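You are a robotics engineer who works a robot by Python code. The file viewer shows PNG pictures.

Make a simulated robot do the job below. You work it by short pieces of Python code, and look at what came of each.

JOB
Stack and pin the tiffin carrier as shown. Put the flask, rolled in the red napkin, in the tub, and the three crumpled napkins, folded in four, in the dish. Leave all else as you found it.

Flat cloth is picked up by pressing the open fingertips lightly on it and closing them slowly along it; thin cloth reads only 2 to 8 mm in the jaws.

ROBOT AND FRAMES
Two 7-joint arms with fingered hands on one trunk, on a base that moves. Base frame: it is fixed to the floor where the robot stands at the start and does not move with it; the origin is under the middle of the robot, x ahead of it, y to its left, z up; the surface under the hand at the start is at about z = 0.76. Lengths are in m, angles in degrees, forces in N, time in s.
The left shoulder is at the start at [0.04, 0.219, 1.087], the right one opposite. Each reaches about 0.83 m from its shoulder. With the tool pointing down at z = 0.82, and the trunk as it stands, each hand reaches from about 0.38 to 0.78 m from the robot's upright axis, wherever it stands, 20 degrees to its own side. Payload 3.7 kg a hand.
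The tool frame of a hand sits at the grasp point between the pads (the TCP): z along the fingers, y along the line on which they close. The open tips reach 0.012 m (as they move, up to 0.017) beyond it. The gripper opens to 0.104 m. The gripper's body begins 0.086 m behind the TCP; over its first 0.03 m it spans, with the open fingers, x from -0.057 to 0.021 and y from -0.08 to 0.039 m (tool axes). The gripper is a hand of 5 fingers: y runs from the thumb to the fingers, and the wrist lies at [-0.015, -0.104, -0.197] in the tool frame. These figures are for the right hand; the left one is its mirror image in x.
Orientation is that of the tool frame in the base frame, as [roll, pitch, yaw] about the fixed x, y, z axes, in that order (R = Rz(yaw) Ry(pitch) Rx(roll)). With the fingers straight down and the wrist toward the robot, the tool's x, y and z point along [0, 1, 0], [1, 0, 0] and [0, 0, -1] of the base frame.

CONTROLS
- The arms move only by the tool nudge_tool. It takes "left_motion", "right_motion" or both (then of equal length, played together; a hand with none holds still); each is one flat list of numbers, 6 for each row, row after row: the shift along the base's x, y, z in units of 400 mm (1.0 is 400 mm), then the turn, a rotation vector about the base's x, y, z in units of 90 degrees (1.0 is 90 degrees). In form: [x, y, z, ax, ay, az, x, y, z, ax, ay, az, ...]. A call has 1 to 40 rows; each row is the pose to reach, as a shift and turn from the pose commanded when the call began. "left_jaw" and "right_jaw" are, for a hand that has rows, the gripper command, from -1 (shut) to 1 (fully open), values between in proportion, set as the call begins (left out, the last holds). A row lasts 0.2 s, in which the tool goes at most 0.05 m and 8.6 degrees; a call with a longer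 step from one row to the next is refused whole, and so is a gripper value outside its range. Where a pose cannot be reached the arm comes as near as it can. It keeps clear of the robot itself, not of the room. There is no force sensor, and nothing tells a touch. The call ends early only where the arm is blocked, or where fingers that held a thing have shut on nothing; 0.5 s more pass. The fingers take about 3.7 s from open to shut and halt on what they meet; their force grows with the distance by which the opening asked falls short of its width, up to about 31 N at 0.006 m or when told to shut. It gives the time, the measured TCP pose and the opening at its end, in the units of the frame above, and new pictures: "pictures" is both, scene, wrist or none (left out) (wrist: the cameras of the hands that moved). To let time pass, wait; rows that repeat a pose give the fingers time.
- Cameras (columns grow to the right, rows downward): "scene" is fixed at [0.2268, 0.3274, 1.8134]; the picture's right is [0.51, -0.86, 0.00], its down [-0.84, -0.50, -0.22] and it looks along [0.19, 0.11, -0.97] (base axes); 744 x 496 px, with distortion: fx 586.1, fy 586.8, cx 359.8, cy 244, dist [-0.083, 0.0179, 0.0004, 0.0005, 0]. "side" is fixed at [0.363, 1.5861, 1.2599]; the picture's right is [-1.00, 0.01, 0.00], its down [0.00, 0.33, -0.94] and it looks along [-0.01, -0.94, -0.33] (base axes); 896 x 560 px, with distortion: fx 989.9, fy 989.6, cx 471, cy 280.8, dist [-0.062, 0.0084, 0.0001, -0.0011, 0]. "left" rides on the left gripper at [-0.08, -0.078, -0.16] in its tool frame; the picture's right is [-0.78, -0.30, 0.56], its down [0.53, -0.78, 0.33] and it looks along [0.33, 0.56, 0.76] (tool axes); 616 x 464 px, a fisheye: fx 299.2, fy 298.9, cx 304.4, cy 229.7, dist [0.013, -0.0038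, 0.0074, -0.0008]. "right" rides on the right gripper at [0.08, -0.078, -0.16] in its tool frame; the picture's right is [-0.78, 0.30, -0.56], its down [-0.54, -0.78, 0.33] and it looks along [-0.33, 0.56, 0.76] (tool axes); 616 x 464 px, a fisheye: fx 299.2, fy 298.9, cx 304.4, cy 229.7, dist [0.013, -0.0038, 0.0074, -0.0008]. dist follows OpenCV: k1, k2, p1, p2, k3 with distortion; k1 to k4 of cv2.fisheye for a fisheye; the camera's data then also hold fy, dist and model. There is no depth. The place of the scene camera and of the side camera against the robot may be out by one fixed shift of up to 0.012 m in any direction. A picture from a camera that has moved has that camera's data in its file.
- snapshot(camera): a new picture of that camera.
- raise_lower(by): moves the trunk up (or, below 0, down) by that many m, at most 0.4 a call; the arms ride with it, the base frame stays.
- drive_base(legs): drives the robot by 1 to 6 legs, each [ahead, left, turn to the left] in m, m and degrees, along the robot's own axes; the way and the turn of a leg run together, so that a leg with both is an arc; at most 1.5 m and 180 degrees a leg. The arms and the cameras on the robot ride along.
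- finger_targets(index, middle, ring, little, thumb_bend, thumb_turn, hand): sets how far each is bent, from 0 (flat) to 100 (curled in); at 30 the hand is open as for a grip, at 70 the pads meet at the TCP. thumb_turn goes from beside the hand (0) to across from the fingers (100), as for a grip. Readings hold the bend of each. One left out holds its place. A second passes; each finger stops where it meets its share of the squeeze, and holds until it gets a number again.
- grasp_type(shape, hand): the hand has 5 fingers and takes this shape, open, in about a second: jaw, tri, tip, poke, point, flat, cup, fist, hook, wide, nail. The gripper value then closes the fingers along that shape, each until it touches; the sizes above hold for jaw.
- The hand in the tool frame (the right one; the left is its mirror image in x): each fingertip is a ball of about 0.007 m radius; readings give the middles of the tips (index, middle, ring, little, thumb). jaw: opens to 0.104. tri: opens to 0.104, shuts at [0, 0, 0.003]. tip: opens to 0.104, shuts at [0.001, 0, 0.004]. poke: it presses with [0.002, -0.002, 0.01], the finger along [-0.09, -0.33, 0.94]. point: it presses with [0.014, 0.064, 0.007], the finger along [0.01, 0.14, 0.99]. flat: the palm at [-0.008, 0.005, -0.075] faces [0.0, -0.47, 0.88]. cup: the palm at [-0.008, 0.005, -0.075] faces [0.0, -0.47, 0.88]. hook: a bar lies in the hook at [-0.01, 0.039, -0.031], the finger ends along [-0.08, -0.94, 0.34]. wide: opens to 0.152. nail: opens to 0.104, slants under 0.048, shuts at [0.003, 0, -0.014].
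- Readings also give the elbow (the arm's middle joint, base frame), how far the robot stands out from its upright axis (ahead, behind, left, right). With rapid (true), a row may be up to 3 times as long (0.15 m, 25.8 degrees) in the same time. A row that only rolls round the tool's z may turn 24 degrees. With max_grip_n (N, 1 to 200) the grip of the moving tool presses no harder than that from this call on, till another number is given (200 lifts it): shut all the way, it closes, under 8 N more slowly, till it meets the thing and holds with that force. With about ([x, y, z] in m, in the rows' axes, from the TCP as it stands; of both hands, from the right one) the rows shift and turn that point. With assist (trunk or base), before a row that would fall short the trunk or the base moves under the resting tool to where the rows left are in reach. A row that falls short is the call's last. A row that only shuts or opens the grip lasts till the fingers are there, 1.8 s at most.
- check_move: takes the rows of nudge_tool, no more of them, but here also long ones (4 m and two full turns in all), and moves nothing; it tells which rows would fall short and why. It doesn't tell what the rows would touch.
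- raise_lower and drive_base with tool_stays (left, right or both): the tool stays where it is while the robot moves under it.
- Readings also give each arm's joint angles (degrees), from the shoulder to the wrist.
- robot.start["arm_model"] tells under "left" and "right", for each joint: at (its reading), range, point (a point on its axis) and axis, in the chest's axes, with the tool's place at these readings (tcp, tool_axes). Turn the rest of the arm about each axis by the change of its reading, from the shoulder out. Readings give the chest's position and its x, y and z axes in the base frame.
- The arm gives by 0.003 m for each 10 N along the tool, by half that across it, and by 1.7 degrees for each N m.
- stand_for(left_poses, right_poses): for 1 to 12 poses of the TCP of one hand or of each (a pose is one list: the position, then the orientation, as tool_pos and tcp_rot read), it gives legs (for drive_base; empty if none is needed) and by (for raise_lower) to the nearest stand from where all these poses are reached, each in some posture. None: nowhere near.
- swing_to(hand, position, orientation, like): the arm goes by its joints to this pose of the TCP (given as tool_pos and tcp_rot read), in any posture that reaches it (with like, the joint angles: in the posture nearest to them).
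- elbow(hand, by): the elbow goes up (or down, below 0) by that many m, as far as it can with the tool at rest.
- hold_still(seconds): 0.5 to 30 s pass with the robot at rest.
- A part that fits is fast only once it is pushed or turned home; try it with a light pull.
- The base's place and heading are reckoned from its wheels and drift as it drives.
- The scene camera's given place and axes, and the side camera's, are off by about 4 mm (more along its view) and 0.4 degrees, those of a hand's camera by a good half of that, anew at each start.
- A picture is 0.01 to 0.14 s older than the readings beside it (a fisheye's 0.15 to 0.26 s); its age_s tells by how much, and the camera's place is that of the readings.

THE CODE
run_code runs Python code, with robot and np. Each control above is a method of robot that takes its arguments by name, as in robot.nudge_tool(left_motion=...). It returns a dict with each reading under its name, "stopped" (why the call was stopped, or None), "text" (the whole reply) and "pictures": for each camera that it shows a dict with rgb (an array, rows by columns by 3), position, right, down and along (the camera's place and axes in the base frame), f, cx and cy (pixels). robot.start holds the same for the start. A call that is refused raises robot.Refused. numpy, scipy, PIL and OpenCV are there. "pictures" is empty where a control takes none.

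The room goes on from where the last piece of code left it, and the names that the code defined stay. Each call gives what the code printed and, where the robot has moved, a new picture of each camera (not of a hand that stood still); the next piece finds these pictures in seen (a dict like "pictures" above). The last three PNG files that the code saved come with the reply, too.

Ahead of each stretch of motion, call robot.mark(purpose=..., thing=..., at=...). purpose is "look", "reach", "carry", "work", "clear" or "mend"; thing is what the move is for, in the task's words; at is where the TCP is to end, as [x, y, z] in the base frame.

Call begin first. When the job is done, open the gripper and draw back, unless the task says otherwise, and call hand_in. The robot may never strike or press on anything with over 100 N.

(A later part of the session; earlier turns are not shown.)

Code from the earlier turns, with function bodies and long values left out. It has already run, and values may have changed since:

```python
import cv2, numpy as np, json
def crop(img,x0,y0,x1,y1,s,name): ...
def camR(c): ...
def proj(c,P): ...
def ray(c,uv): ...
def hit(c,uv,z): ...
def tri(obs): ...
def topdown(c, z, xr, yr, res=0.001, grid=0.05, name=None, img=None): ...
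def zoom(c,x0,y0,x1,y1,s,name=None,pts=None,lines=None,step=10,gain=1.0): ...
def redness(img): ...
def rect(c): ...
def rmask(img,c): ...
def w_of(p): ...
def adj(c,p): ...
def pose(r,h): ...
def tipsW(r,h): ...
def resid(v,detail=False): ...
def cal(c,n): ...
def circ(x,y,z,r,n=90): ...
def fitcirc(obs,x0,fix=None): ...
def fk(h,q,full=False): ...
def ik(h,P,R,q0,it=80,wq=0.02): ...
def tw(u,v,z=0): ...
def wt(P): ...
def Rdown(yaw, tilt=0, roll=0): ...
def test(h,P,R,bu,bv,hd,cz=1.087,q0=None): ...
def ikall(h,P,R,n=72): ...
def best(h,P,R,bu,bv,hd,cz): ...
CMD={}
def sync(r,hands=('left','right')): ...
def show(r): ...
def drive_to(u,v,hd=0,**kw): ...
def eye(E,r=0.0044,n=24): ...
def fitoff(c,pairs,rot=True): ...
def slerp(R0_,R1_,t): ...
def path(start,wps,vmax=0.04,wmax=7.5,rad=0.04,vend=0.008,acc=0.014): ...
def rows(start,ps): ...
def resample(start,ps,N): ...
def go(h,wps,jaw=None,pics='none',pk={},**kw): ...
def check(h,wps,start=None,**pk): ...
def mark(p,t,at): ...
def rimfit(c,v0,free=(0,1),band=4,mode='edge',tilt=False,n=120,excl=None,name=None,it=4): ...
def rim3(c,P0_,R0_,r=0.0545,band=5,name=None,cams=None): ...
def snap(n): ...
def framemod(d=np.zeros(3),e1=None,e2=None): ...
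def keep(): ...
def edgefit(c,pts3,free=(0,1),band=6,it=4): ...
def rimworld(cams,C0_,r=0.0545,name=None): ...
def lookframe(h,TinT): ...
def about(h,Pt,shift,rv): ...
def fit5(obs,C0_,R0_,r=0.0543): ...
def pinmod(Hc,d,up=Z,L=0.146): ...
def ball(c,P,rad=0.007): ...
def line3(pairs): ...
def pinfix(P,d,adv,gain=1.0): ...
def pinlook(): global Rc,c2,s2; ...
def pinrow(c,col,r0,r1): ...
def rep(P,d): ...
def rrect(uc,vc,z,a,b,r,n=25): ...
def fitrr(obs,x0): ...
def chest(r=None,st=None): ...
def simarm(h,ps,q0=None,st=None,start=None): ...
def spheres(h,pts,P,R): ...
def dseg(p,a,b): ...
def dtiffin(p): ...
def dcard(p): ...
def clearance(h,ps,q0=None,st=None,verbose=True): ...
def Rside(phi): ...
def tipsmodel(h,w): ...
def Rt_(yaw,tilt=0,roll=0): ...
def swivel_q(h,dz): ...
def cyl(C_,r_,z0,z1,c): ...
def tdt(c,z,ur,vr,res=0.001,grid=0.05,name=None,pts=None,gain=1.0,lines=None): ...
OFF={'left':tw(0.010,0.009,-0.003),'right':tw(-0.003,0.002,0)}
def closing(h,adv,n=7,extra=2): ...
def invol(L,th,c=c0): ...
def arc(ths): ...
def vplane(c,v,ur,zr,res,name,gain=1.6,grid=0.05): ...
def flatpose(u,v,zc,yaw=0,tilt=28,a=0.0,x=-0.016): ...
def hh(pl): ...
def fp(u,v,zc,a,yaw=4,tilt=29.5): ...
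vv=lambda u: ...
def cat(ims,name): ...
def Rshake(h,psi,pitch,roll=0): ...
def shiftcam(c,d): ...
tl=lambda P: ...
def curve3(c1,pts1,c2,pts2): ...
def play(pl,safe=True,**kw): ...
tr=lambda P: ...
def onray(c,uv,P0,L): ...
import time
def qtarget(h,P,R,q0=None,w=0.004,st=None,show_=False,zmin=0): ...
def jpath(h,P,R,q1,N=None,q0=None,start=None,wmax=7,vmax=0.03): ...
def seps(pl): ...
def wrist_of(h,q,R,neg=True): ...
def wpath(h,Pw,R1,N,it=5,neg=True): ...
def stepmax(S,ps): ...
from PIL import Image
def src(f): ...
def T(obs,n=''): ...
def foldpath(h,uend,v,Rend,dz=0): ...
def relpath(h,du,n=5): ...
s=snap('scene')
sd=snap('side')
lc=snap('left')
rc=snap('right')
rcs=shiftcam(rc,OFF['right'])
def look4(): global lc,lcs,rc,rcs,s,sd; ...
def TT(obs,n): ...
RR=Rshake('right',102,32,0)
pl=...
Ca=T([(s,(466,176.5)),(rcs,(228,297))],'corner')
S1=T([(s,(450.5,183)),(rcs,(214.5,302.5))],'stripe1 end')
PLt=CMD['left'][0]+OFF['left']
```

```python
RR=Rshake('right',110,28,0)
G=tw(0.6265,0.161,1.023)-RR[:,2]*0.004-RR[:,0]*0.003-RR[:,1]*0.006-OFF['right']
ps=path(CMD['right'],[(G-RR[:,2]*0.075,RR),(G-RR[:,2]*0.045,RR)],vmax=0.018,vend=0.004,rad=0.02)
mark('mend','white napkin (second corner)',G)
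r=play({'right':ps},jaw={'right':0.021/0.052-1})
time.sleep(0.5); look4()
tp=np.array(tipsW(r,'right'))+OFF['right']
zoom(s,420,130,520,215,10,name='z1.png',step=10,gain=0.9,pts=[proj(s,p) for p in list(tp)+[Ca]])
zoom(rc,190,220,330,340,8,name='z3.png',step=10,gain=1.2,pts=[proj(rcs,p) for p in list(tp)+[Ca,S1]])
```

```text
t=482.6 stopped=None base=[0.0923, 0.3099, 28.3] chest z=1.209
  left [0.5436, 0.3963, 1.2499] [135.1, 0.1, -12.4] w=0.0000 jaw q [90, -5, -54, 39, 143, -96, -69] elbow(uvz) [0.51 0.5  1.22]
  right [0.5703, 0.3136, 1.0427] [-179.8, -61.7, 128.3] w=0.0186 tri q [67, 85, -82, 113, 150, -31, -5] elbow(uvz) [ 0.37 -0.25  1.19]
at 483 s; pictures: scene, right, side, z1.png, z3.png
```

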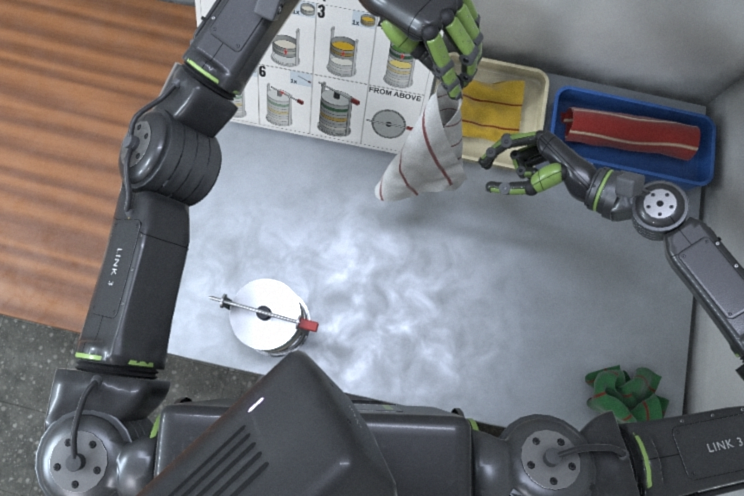

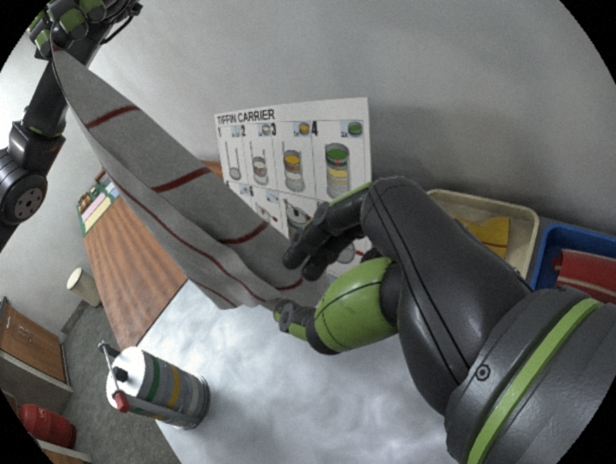

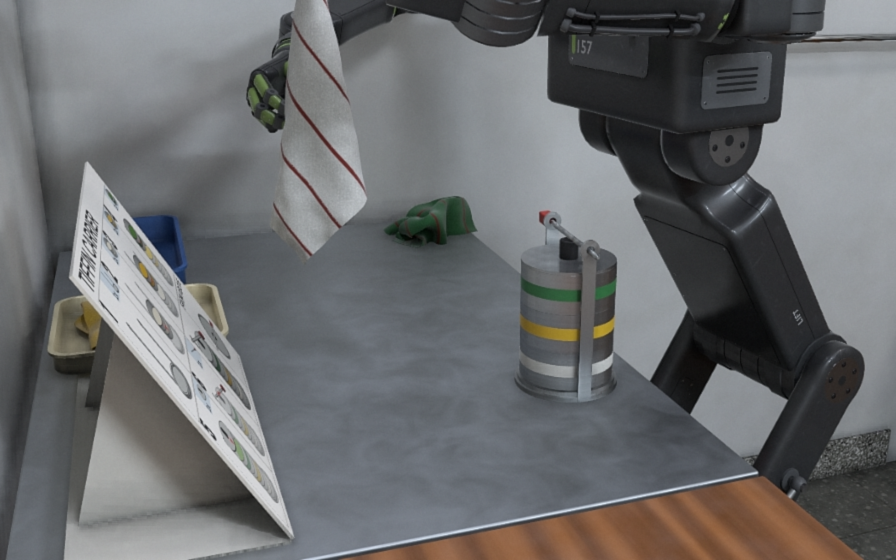

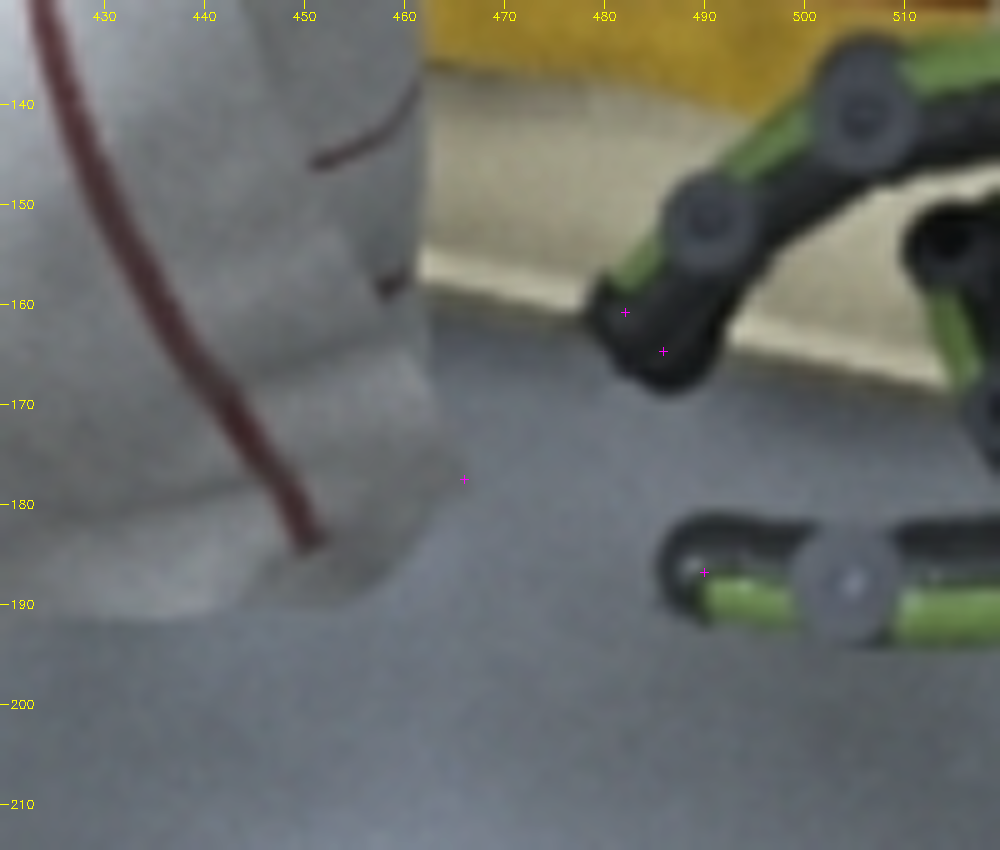

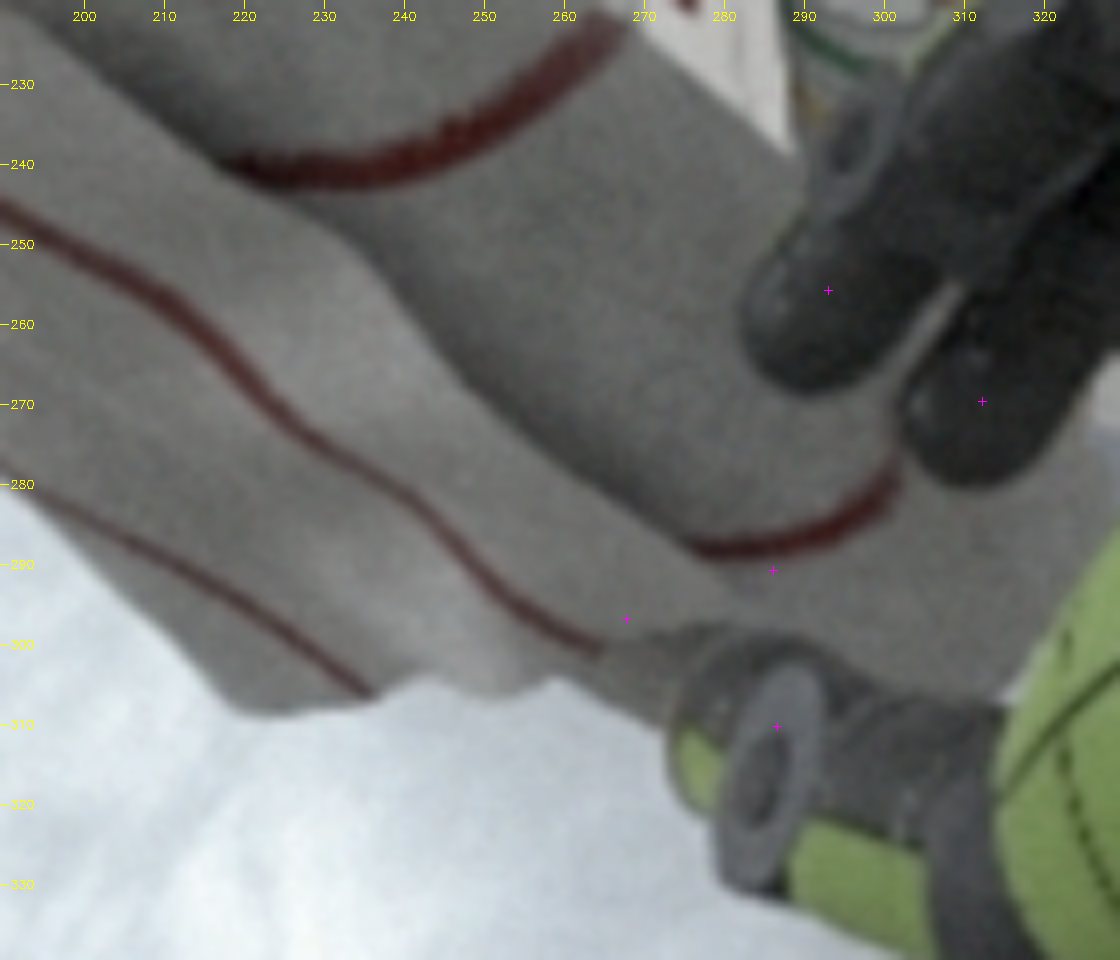

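```python
P,R=pose(r,'right'); P=P+OFF['right']
Ca=TT([(s,(465.7,177)),(rcs,(283,295.5))],'corner')
S1=TT([(s,(450.5,184.3)),(rcs,(265,300.7))],'stripe1 end')
for P_,d in curve3(rcs,[(276,288),(265,281),(252,271),(243,262)],s,[(465.7,177),(463,170),(460,163),(456,157),(451,146),(444,128)]): print(wt(P_).round(4),(R.T@(P_-P)).round(4),round(d,1))
print(r['right_fingertips'])
```

```text
corner [0.6322 0.1453 1.0169] [[-0.0, 1.7], [0.8, -3.0]]
    tool [-0.0093  0.0062  0.0372]
stripe1 end [0.6211 0.1645 1.0083] [[0.0, 0.8], [0.3, -1.3]]
    tool [-0.0065  0.0024  0.0605]
[0.6305 0.1467 1.0255] [-0.0008  0.0051  0.0348] 0.5
[0.6287 0.1489 1.037 ] [0.0106 0.0042 0.0317] 0.1
[0.6278 0.1526 1.0496] [0.0235 0.0045 0.0291] 0.1
[0.6283 0.156  1.0584] [0.0327 0.0062 0.0275] 0.0
[[0.0089, 0.0189, 0.0043], [-0.0085, 0.0177, 0.0041], [-0.0245, -0.0076, -0.0547], [-0.0365, -0.0091, -0.0627], [0.0002, -0.0184, 0.0028]]
at 483 s; pictures: none, as the robot has not moved
```

```python
P,R=CMD['right']
G=P+R@np.array([0.0,-0.005,0.046]); A=P+R@np.array([0.0,-0.003,0.02])
r=go('right',[(A,R),(G,R)],pk=dict(vmax=0.013,vend=0.004,rad=0.01),quiet=True)
time.sleep(0.4); look4()
zoom(s,420,130,520,215,10,name='z1.png',step=10,gain=0.9)
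zoom(rc,210,220,350,340,8,name='z3.png',step=10,gain=1.2)
```

```text
at 485 s; pictures: scene, right, side, z1.png, z3.png
```

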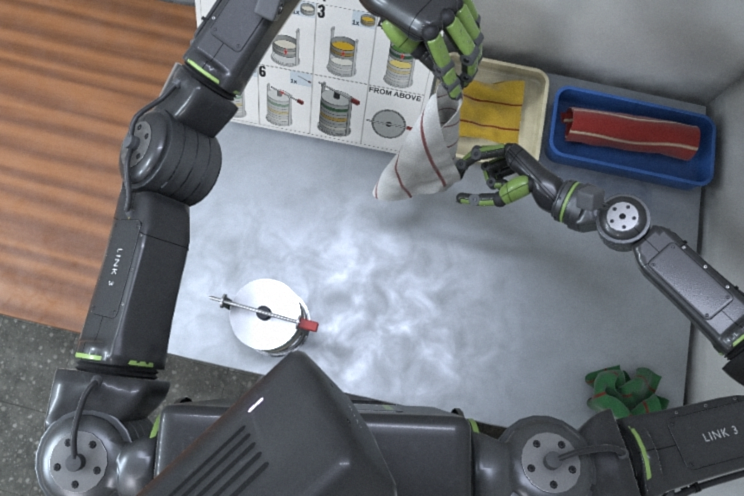

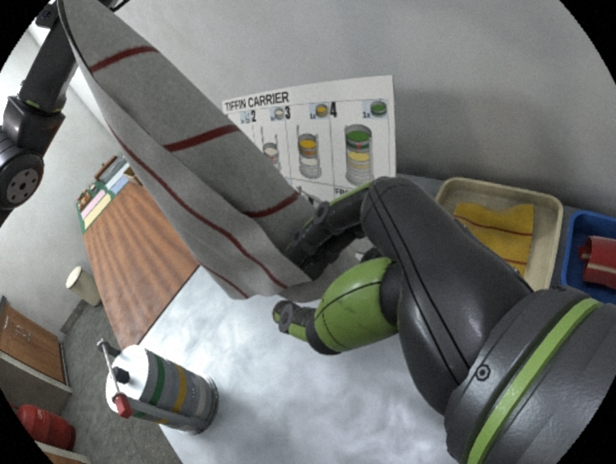

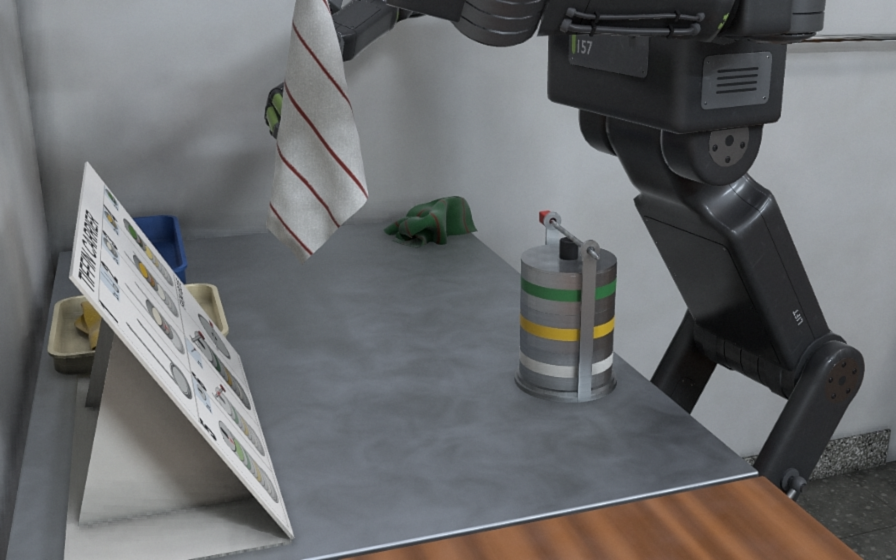

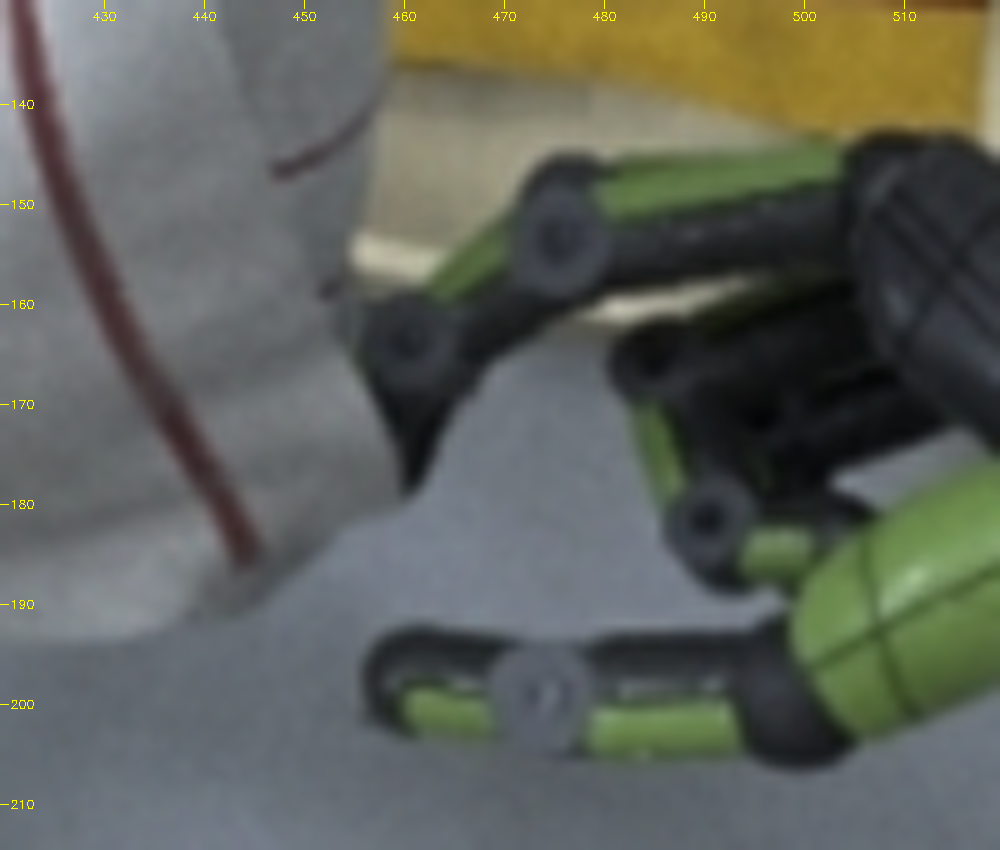

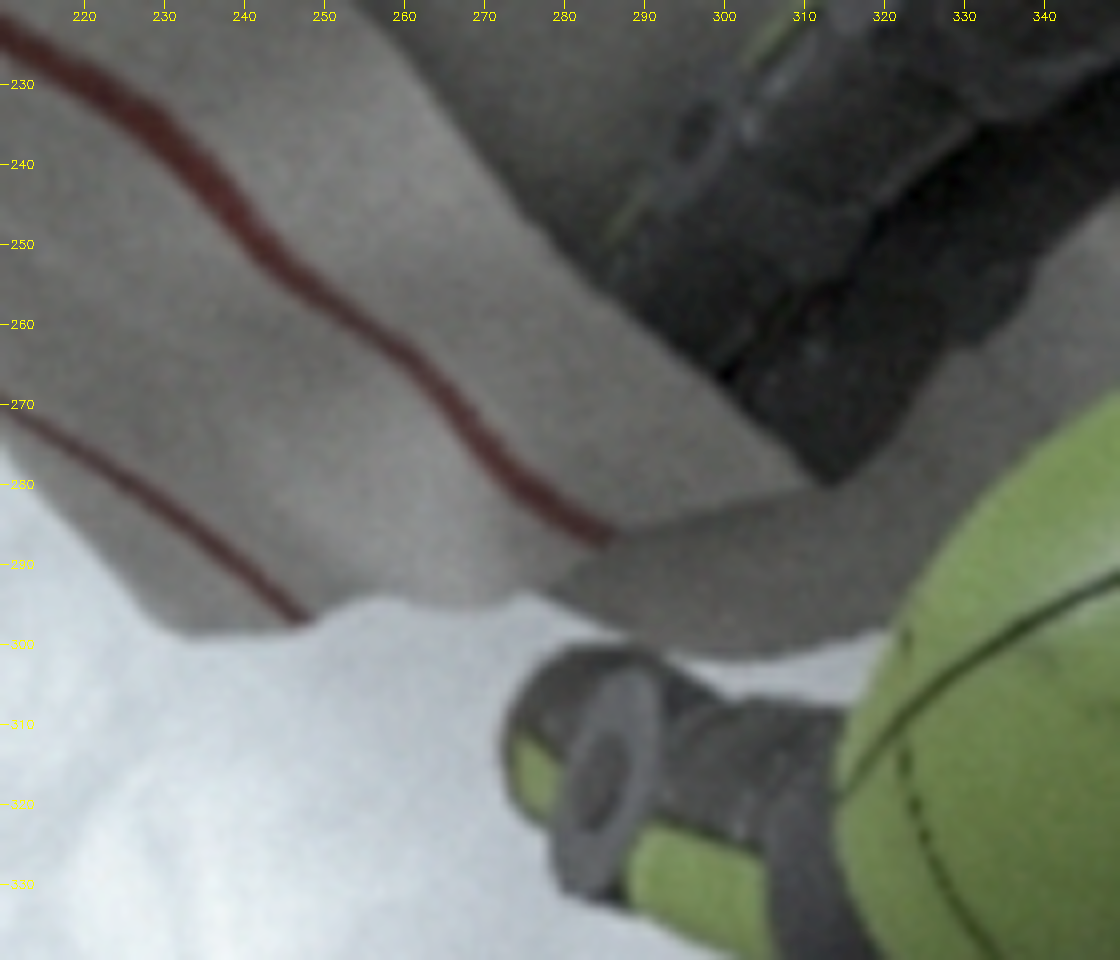

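```python
P,R=CMD['right']
G=P+R@np.array([0.0,-0.009,0.006]); A=P+R@np.array([0.0,-0.006,0.001])
r=play({'right':[(A,R),(G,R)]},quiet=True)
time.sleep(0.5); look4()
zoom(s,420,130,520,215,10,name='z1.png',step=10,gain=0.9)
zoom(rc,210,220,350,340,8,name='z3.png',step=10,gain=1.2)
```

```text
at 487 s; pictures: scene, right, side, z1.png, z3.png
```

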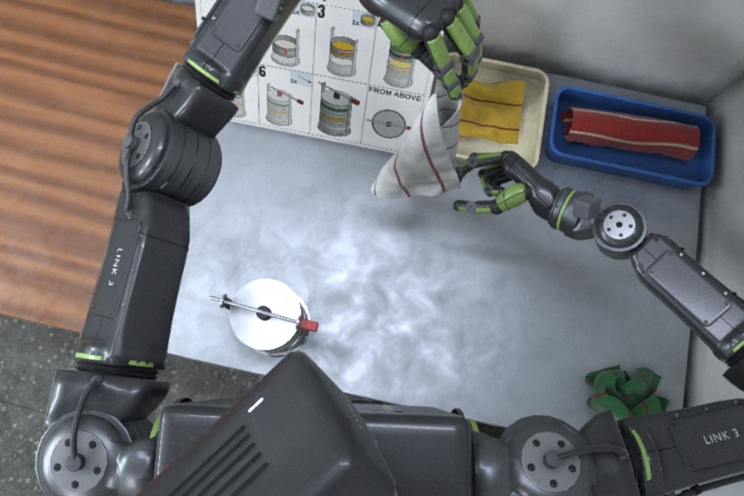

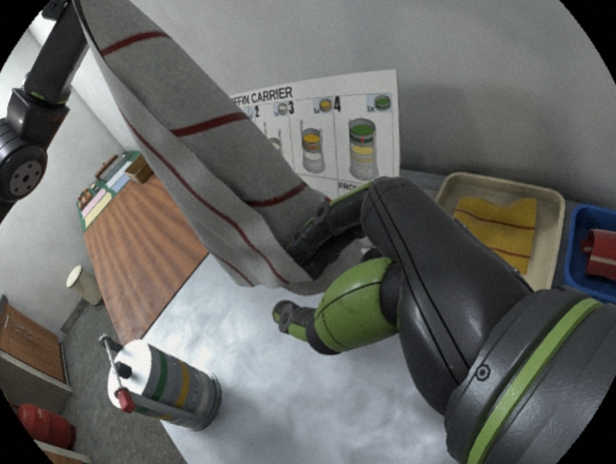

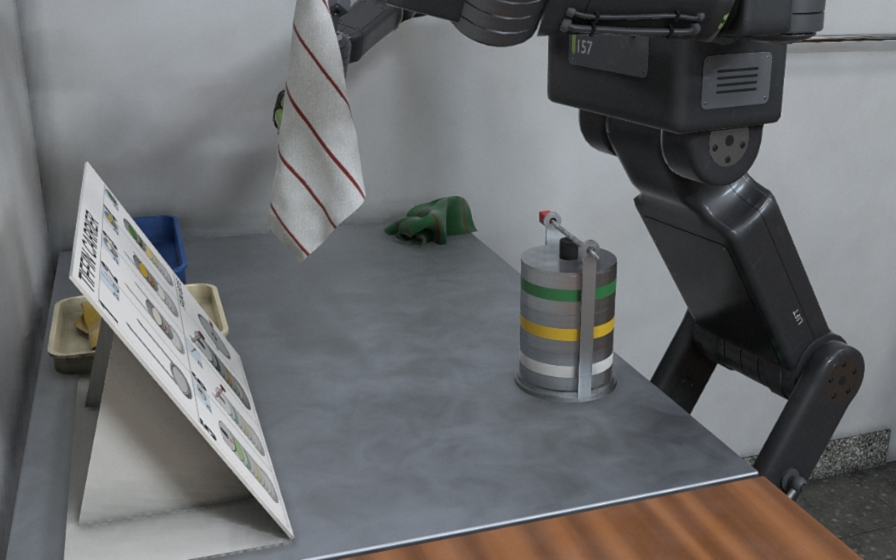

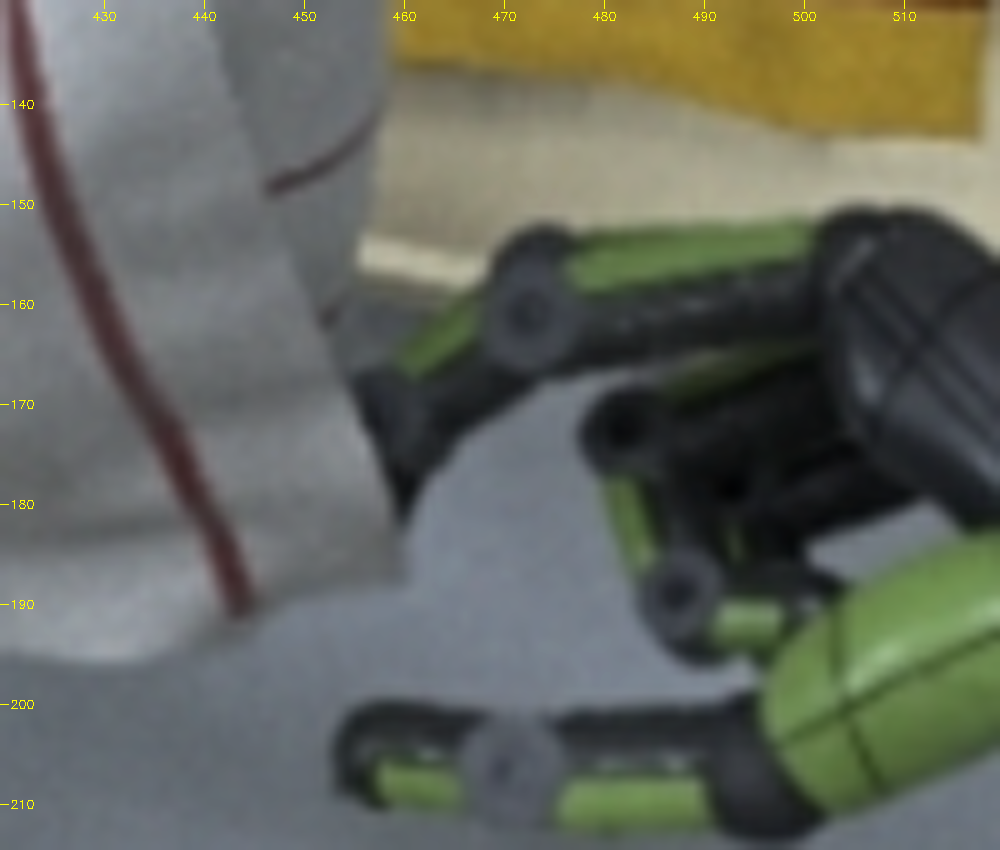

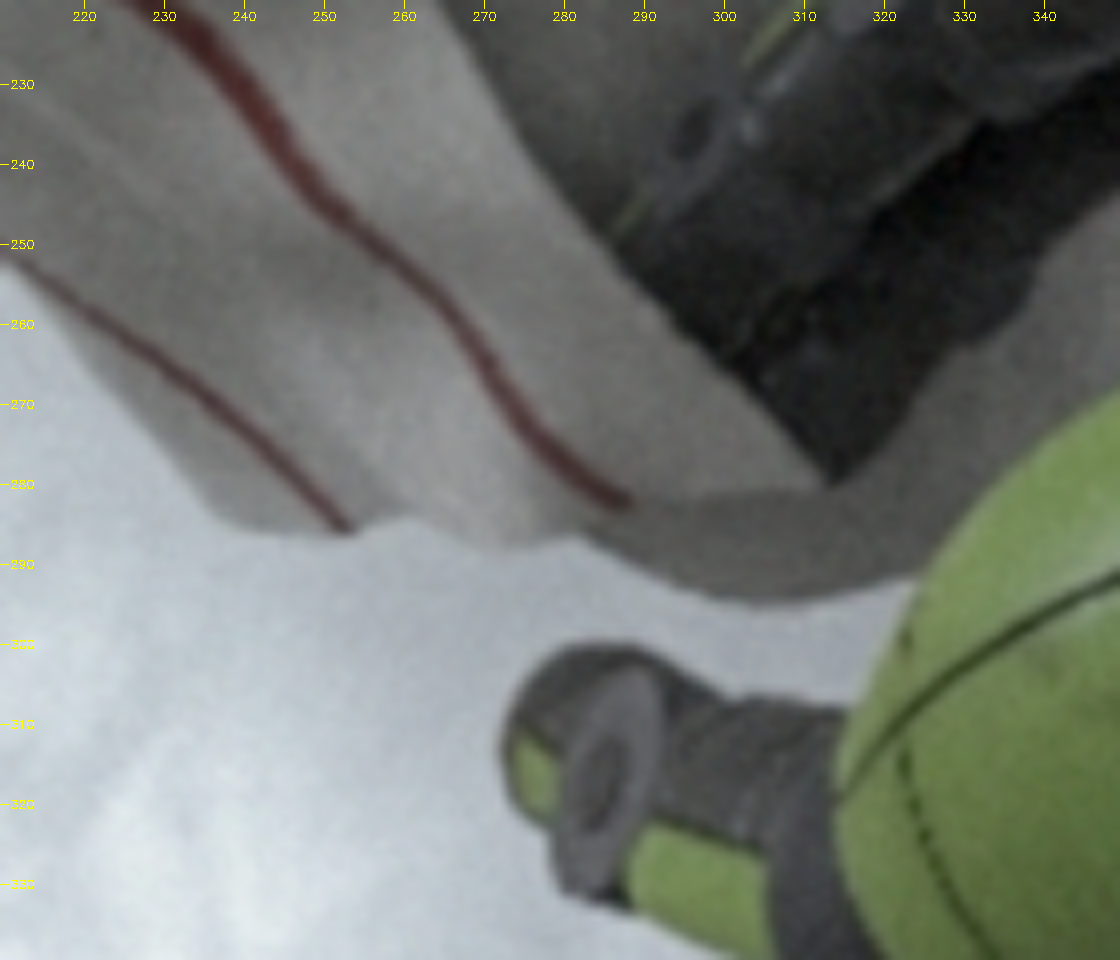

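```python
P,R=CMD['right']
G=P+R@np.array([0.0,0.013,-0.001])
r=play({'right':[(P+(G-P)*0.5,R),(G,R)]},quiet=True)
time.sleep(0.8); look4()
zoom(s,420,130,520,215,10,name='z1.png',step=10,gain=0.9)
zoom(rc,210,220,350,340,8,name='z3.png',step=10,gain=1.2)
```

```text
at 488 s; pictures: scene, right, side, z1.png, z3.png
```

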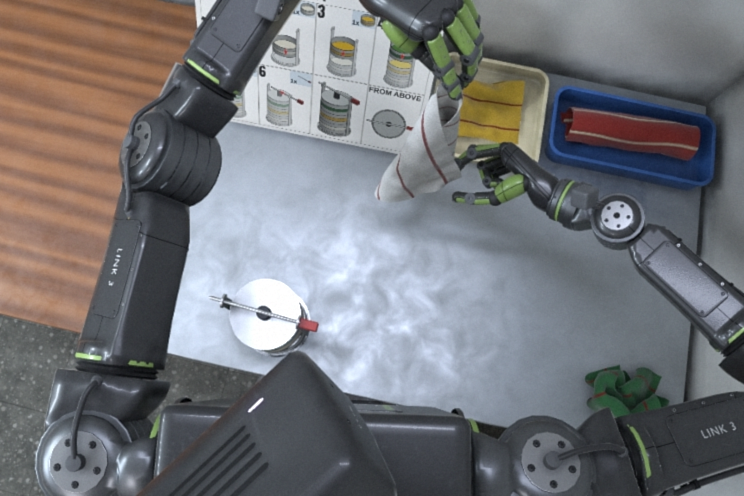

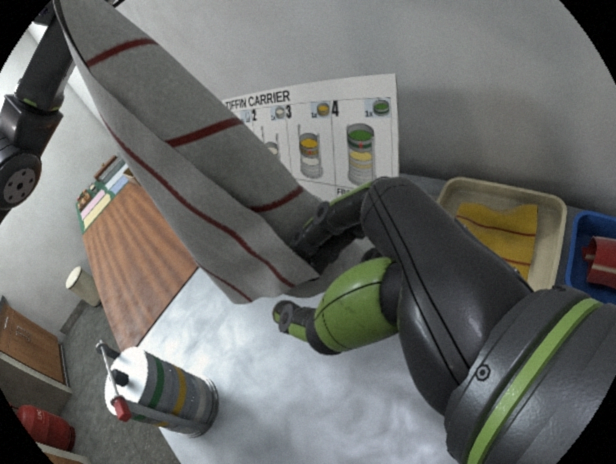

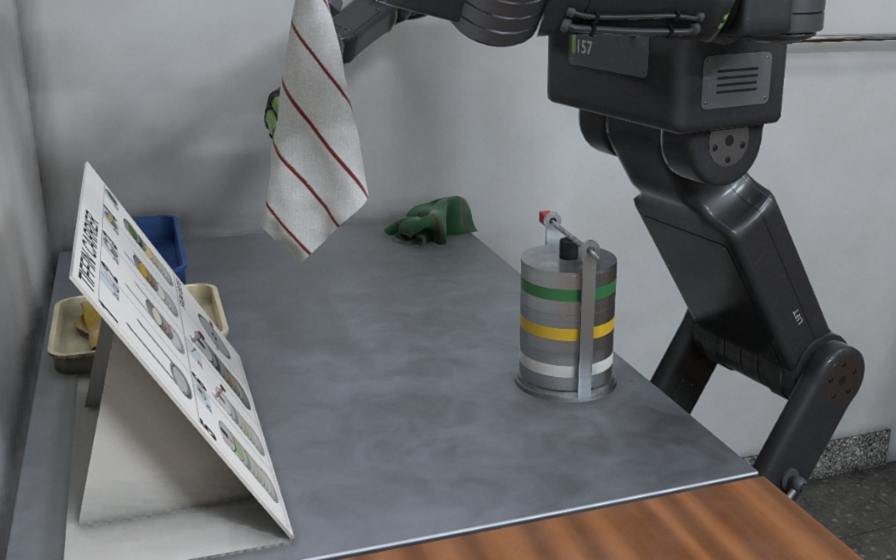

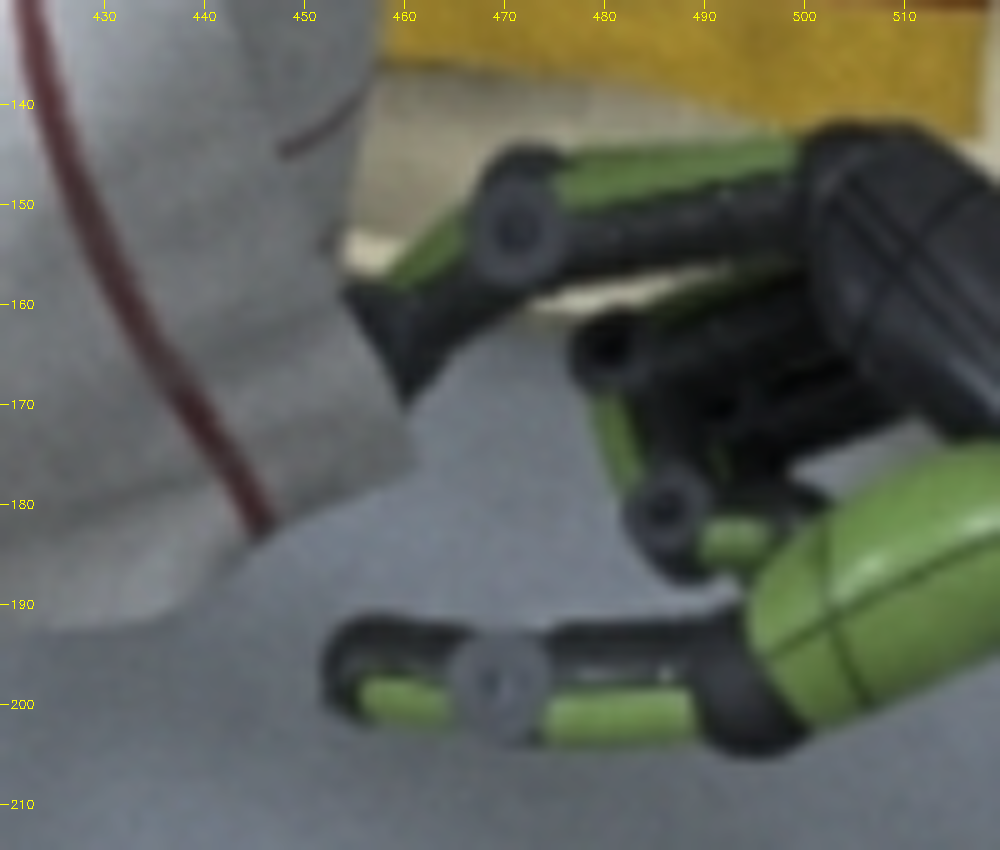

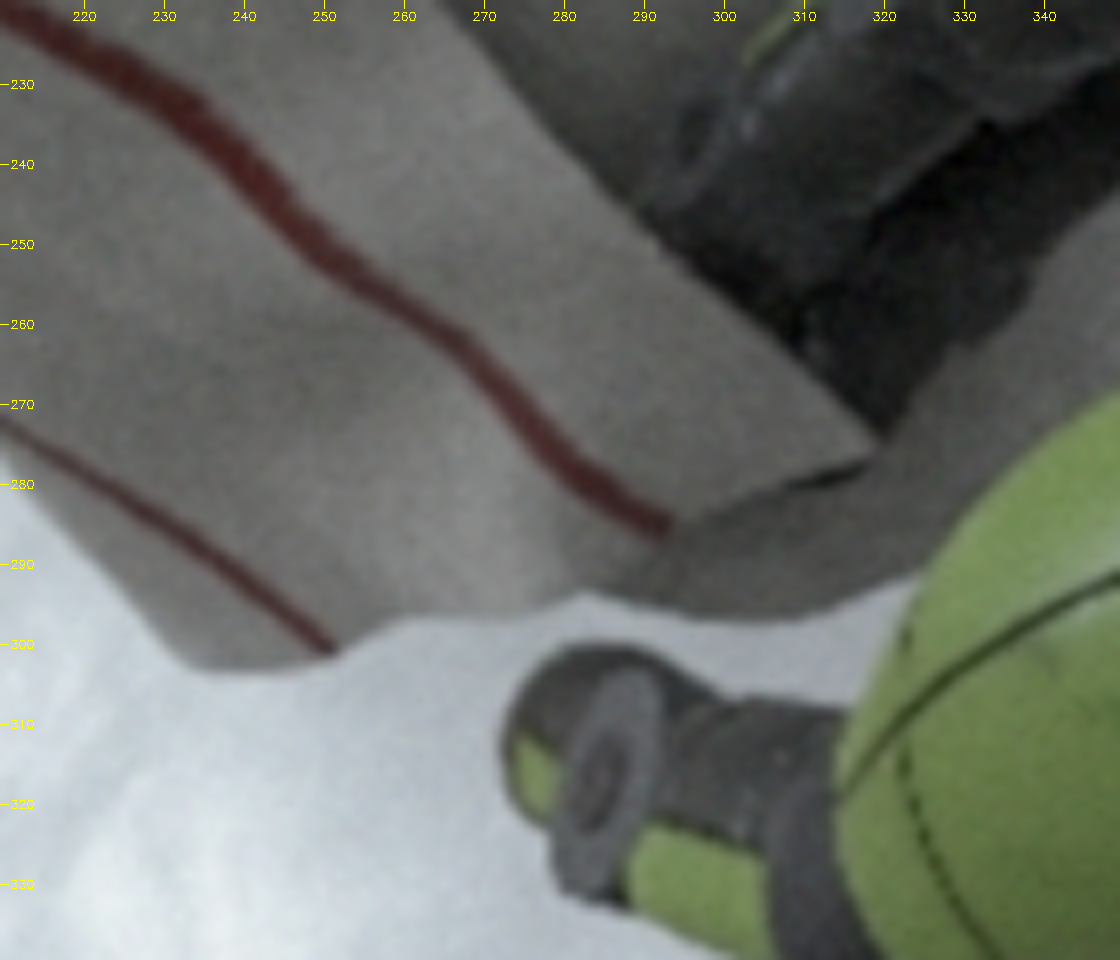

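```python
P,R=CMD['right']
G=P+R@np.array([0.0,0.004,0.002])
r=play({'right':[(P+(G-P)*k/3,R) for k in (1,2,3,3)]},jaw={'right':-1},max_grip_n=20)
print(r['right_fingertips'])
time.sleep(0.5); look4()
zoom(s,420,130,520,215,10,name='z1.png',step=10,gain=0.9)
zoom(rc,210,220,350,340,8,name='z3.png',step=10,gain=1.2)
```

```text
t=489.4 stopped=None base=[0.0923, 0.3099, 28.3] chest z=1.210
  left [0.5436, 0.3958, 1.2498] [135.1, 0.1, -12.4] w=0.0000 jaw q [90, -5, -54, 39, 143, -96, -69] elbow(uvz) [0.51 0.5  1.22]
  right [0.544, 0.3524, 1.0184] [180.0, -61.7, 128.4] w=0.0000 tri q [70, 80, -89, 117, 146, -20, -3] elbow(uvz) [ 0.39 -0.24  1.18]
[[0.0099, 0.004, 0.003], [-0.0079, 0.0041, 0.0055], [-0.0245, -0.0076, -0.0547], [-0.0365, -0.0091, -0.0627], [0.0, -0.0081, 0.0034]]
at 491 s; pictures: scene, right, side, z1.png, z3.png
```

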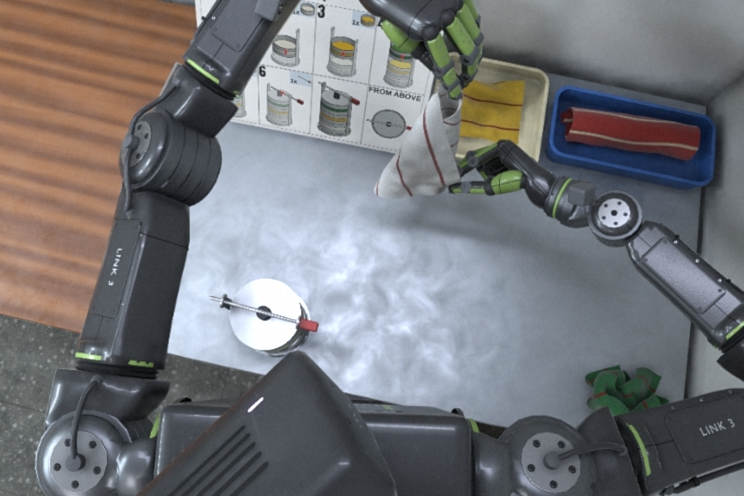

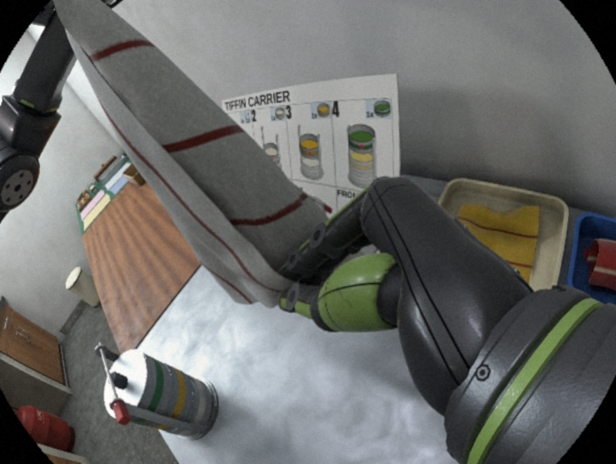

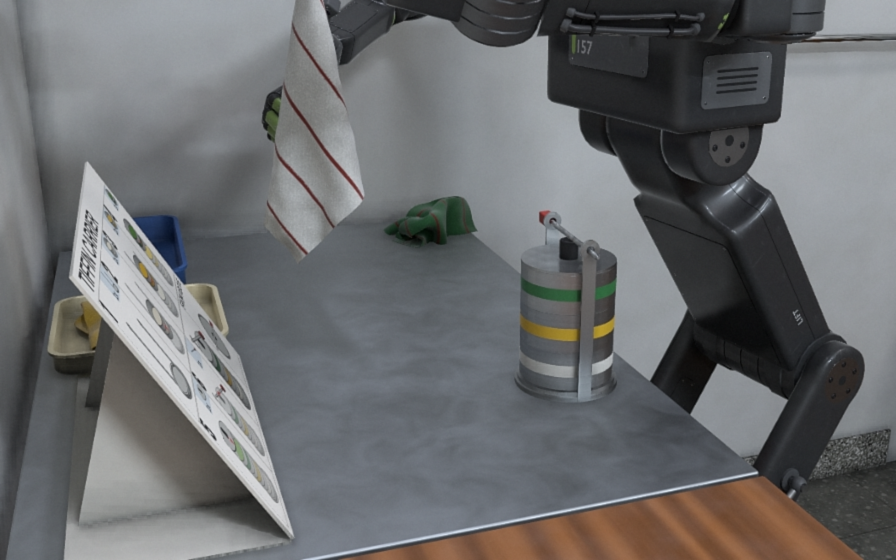

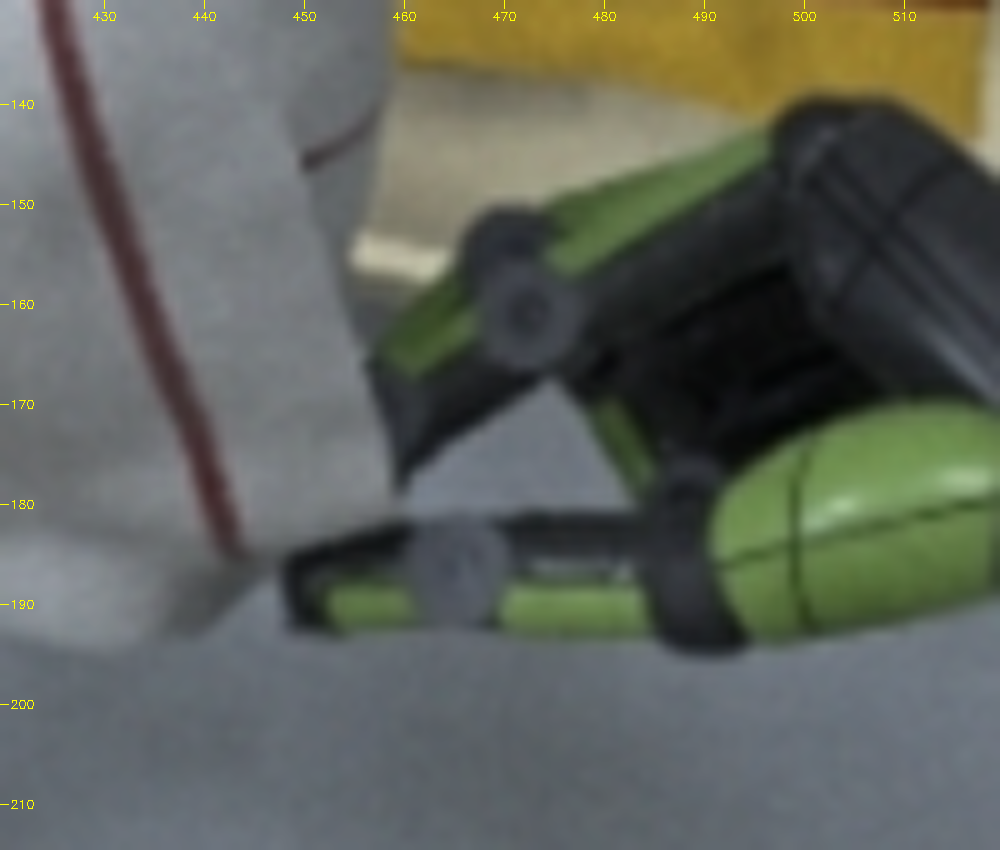

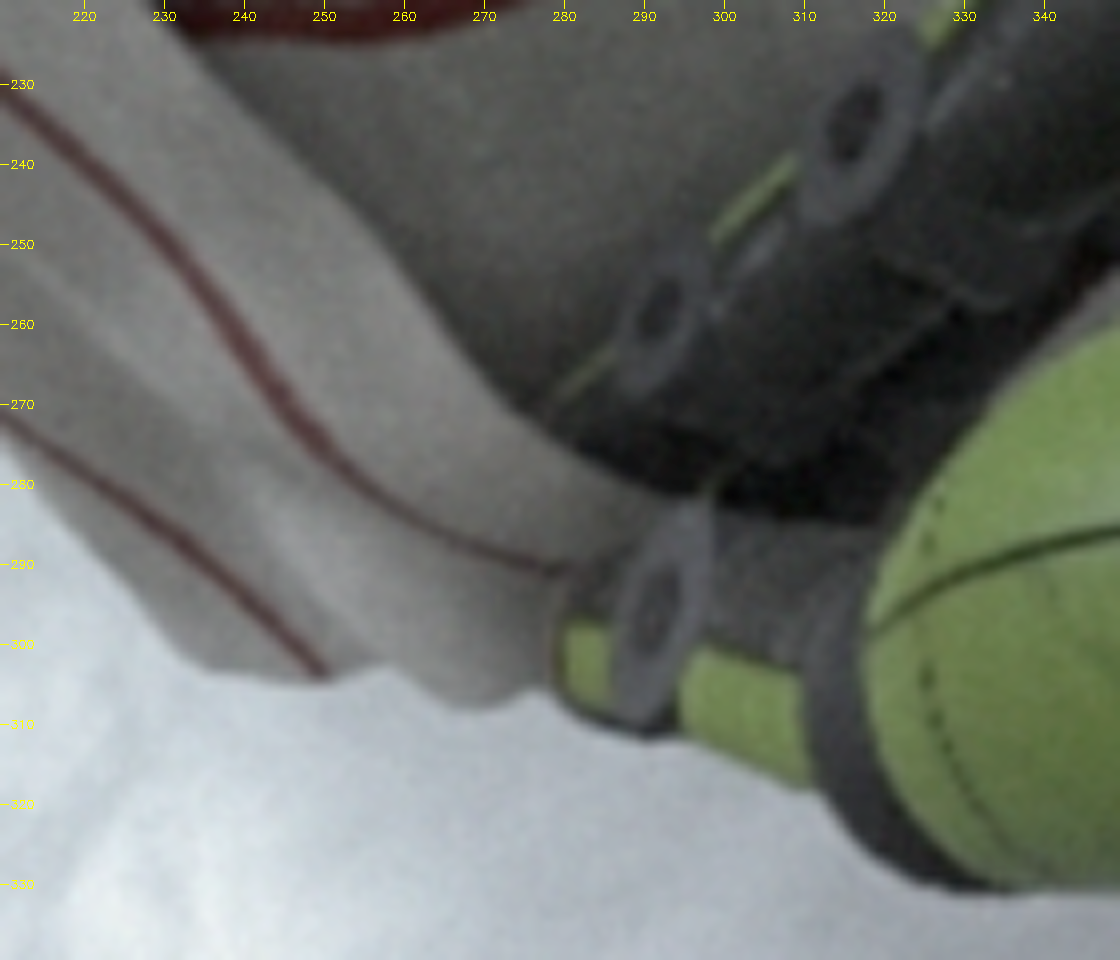

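```python
RLs=Rt_(-56,30); RRs=Rt_(24,15)
pk=dict(vmax=0.018,vend=0.003,acc=0.006)
plS={'left':path(CMD['left'],[(tw(0.67,0.185,1.17),slerp(CMD['left'][1],RLs,0.55)),(tw(0.685,0.16,1.077),RLs)],**pk),
    'right':path(CMD['right'],[(tw(0.645,0.035,1.025),slerp(CMD['right'][1],RRs,0.45)),(tw(0.692,-0.074,1.075),RRs)],**pk)}
N=max(len(p) for p in plS.values()); plS={h:resample(CMD[h],p,N) for h,p in plS.items()}
print(N,seps(plS),hh(plS))
for h in plS:
    res,sim=clearance(h,plS[h]); Q=np.array([x[0] for x in sim]); print(np.abs(np.diff(Q,axis=0)).max(0).round(0))
assert seps(plS).max()<0.24
mark('mend','white napkin (spread it by two corners)',plS['right'][-1][0])
r=play(plS)
time.sleep(1.8); look4()
zoom(s,400,80,660,260,4,name='z1.png',step=20)
Image.fromarray(rc['rgb']).resize((1232,928)).save('z2.png')
Image.fromarray(lc['rgb']).resize((1232,928)).save('z3.png')
```

```text
16 [0.225 0.218 0.212 0.208 0.204 0.203 0.201 0.2   0.2   0.2   0.203 0.208 0.215 0.225 0.232 0.236] (0.139, 'tips', 'tips', 8)
left clear {'tiffin': (0.185, 'upper', 4), 'wall': (0.504, 'knuckle', 15), 'card': (0.209, 'knuckle', 15), 'table': (0.343, 'elbow', 5)} ikerr 0.000 end q [88, 16, -90, 99, 53, -28, 39] elbow [0.49 0.6  1.2 ]
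[ 4.  3.  7.  7. 17.  7. 20.]
right clear {'tiffin': (0.341, 'palm', 0), 'wall': (0.015, 'elbow', 15), 'card': (0.217, 'knuckle', 0), 'table': (0.241, 'knuckle', 0)} ikerr 0.000 end q [84, 99, -78, 117, 88, -43, 6] elbow [ 0.29 -0.27  1.22]
[2. 2. 2. 0. 5. 2. 2.]
t=494.8 stopped=None base=[0.0922, 0.3099, 28.3] chest z=1.210
  left [0.5994, 0.3673, 1.0765] [150.2, 0.2, 52.5] w=0.0000 jaw q [91, 15, -93, 98, 52, -26, 43] elbow(uvz) [0.49 0.6  1.21]
  right [0.6805, 0.1477, 1.0745] [165.2, 0.0, 132.2] w=0.0000 tri q [82, 100, -77, 117, 89, -42, 5] elbow(uvz) [ 0.29 -0.26  1.22]
at 497 s; pictures: scene, right, left, side, z1.png, z2.png, z3.png
```

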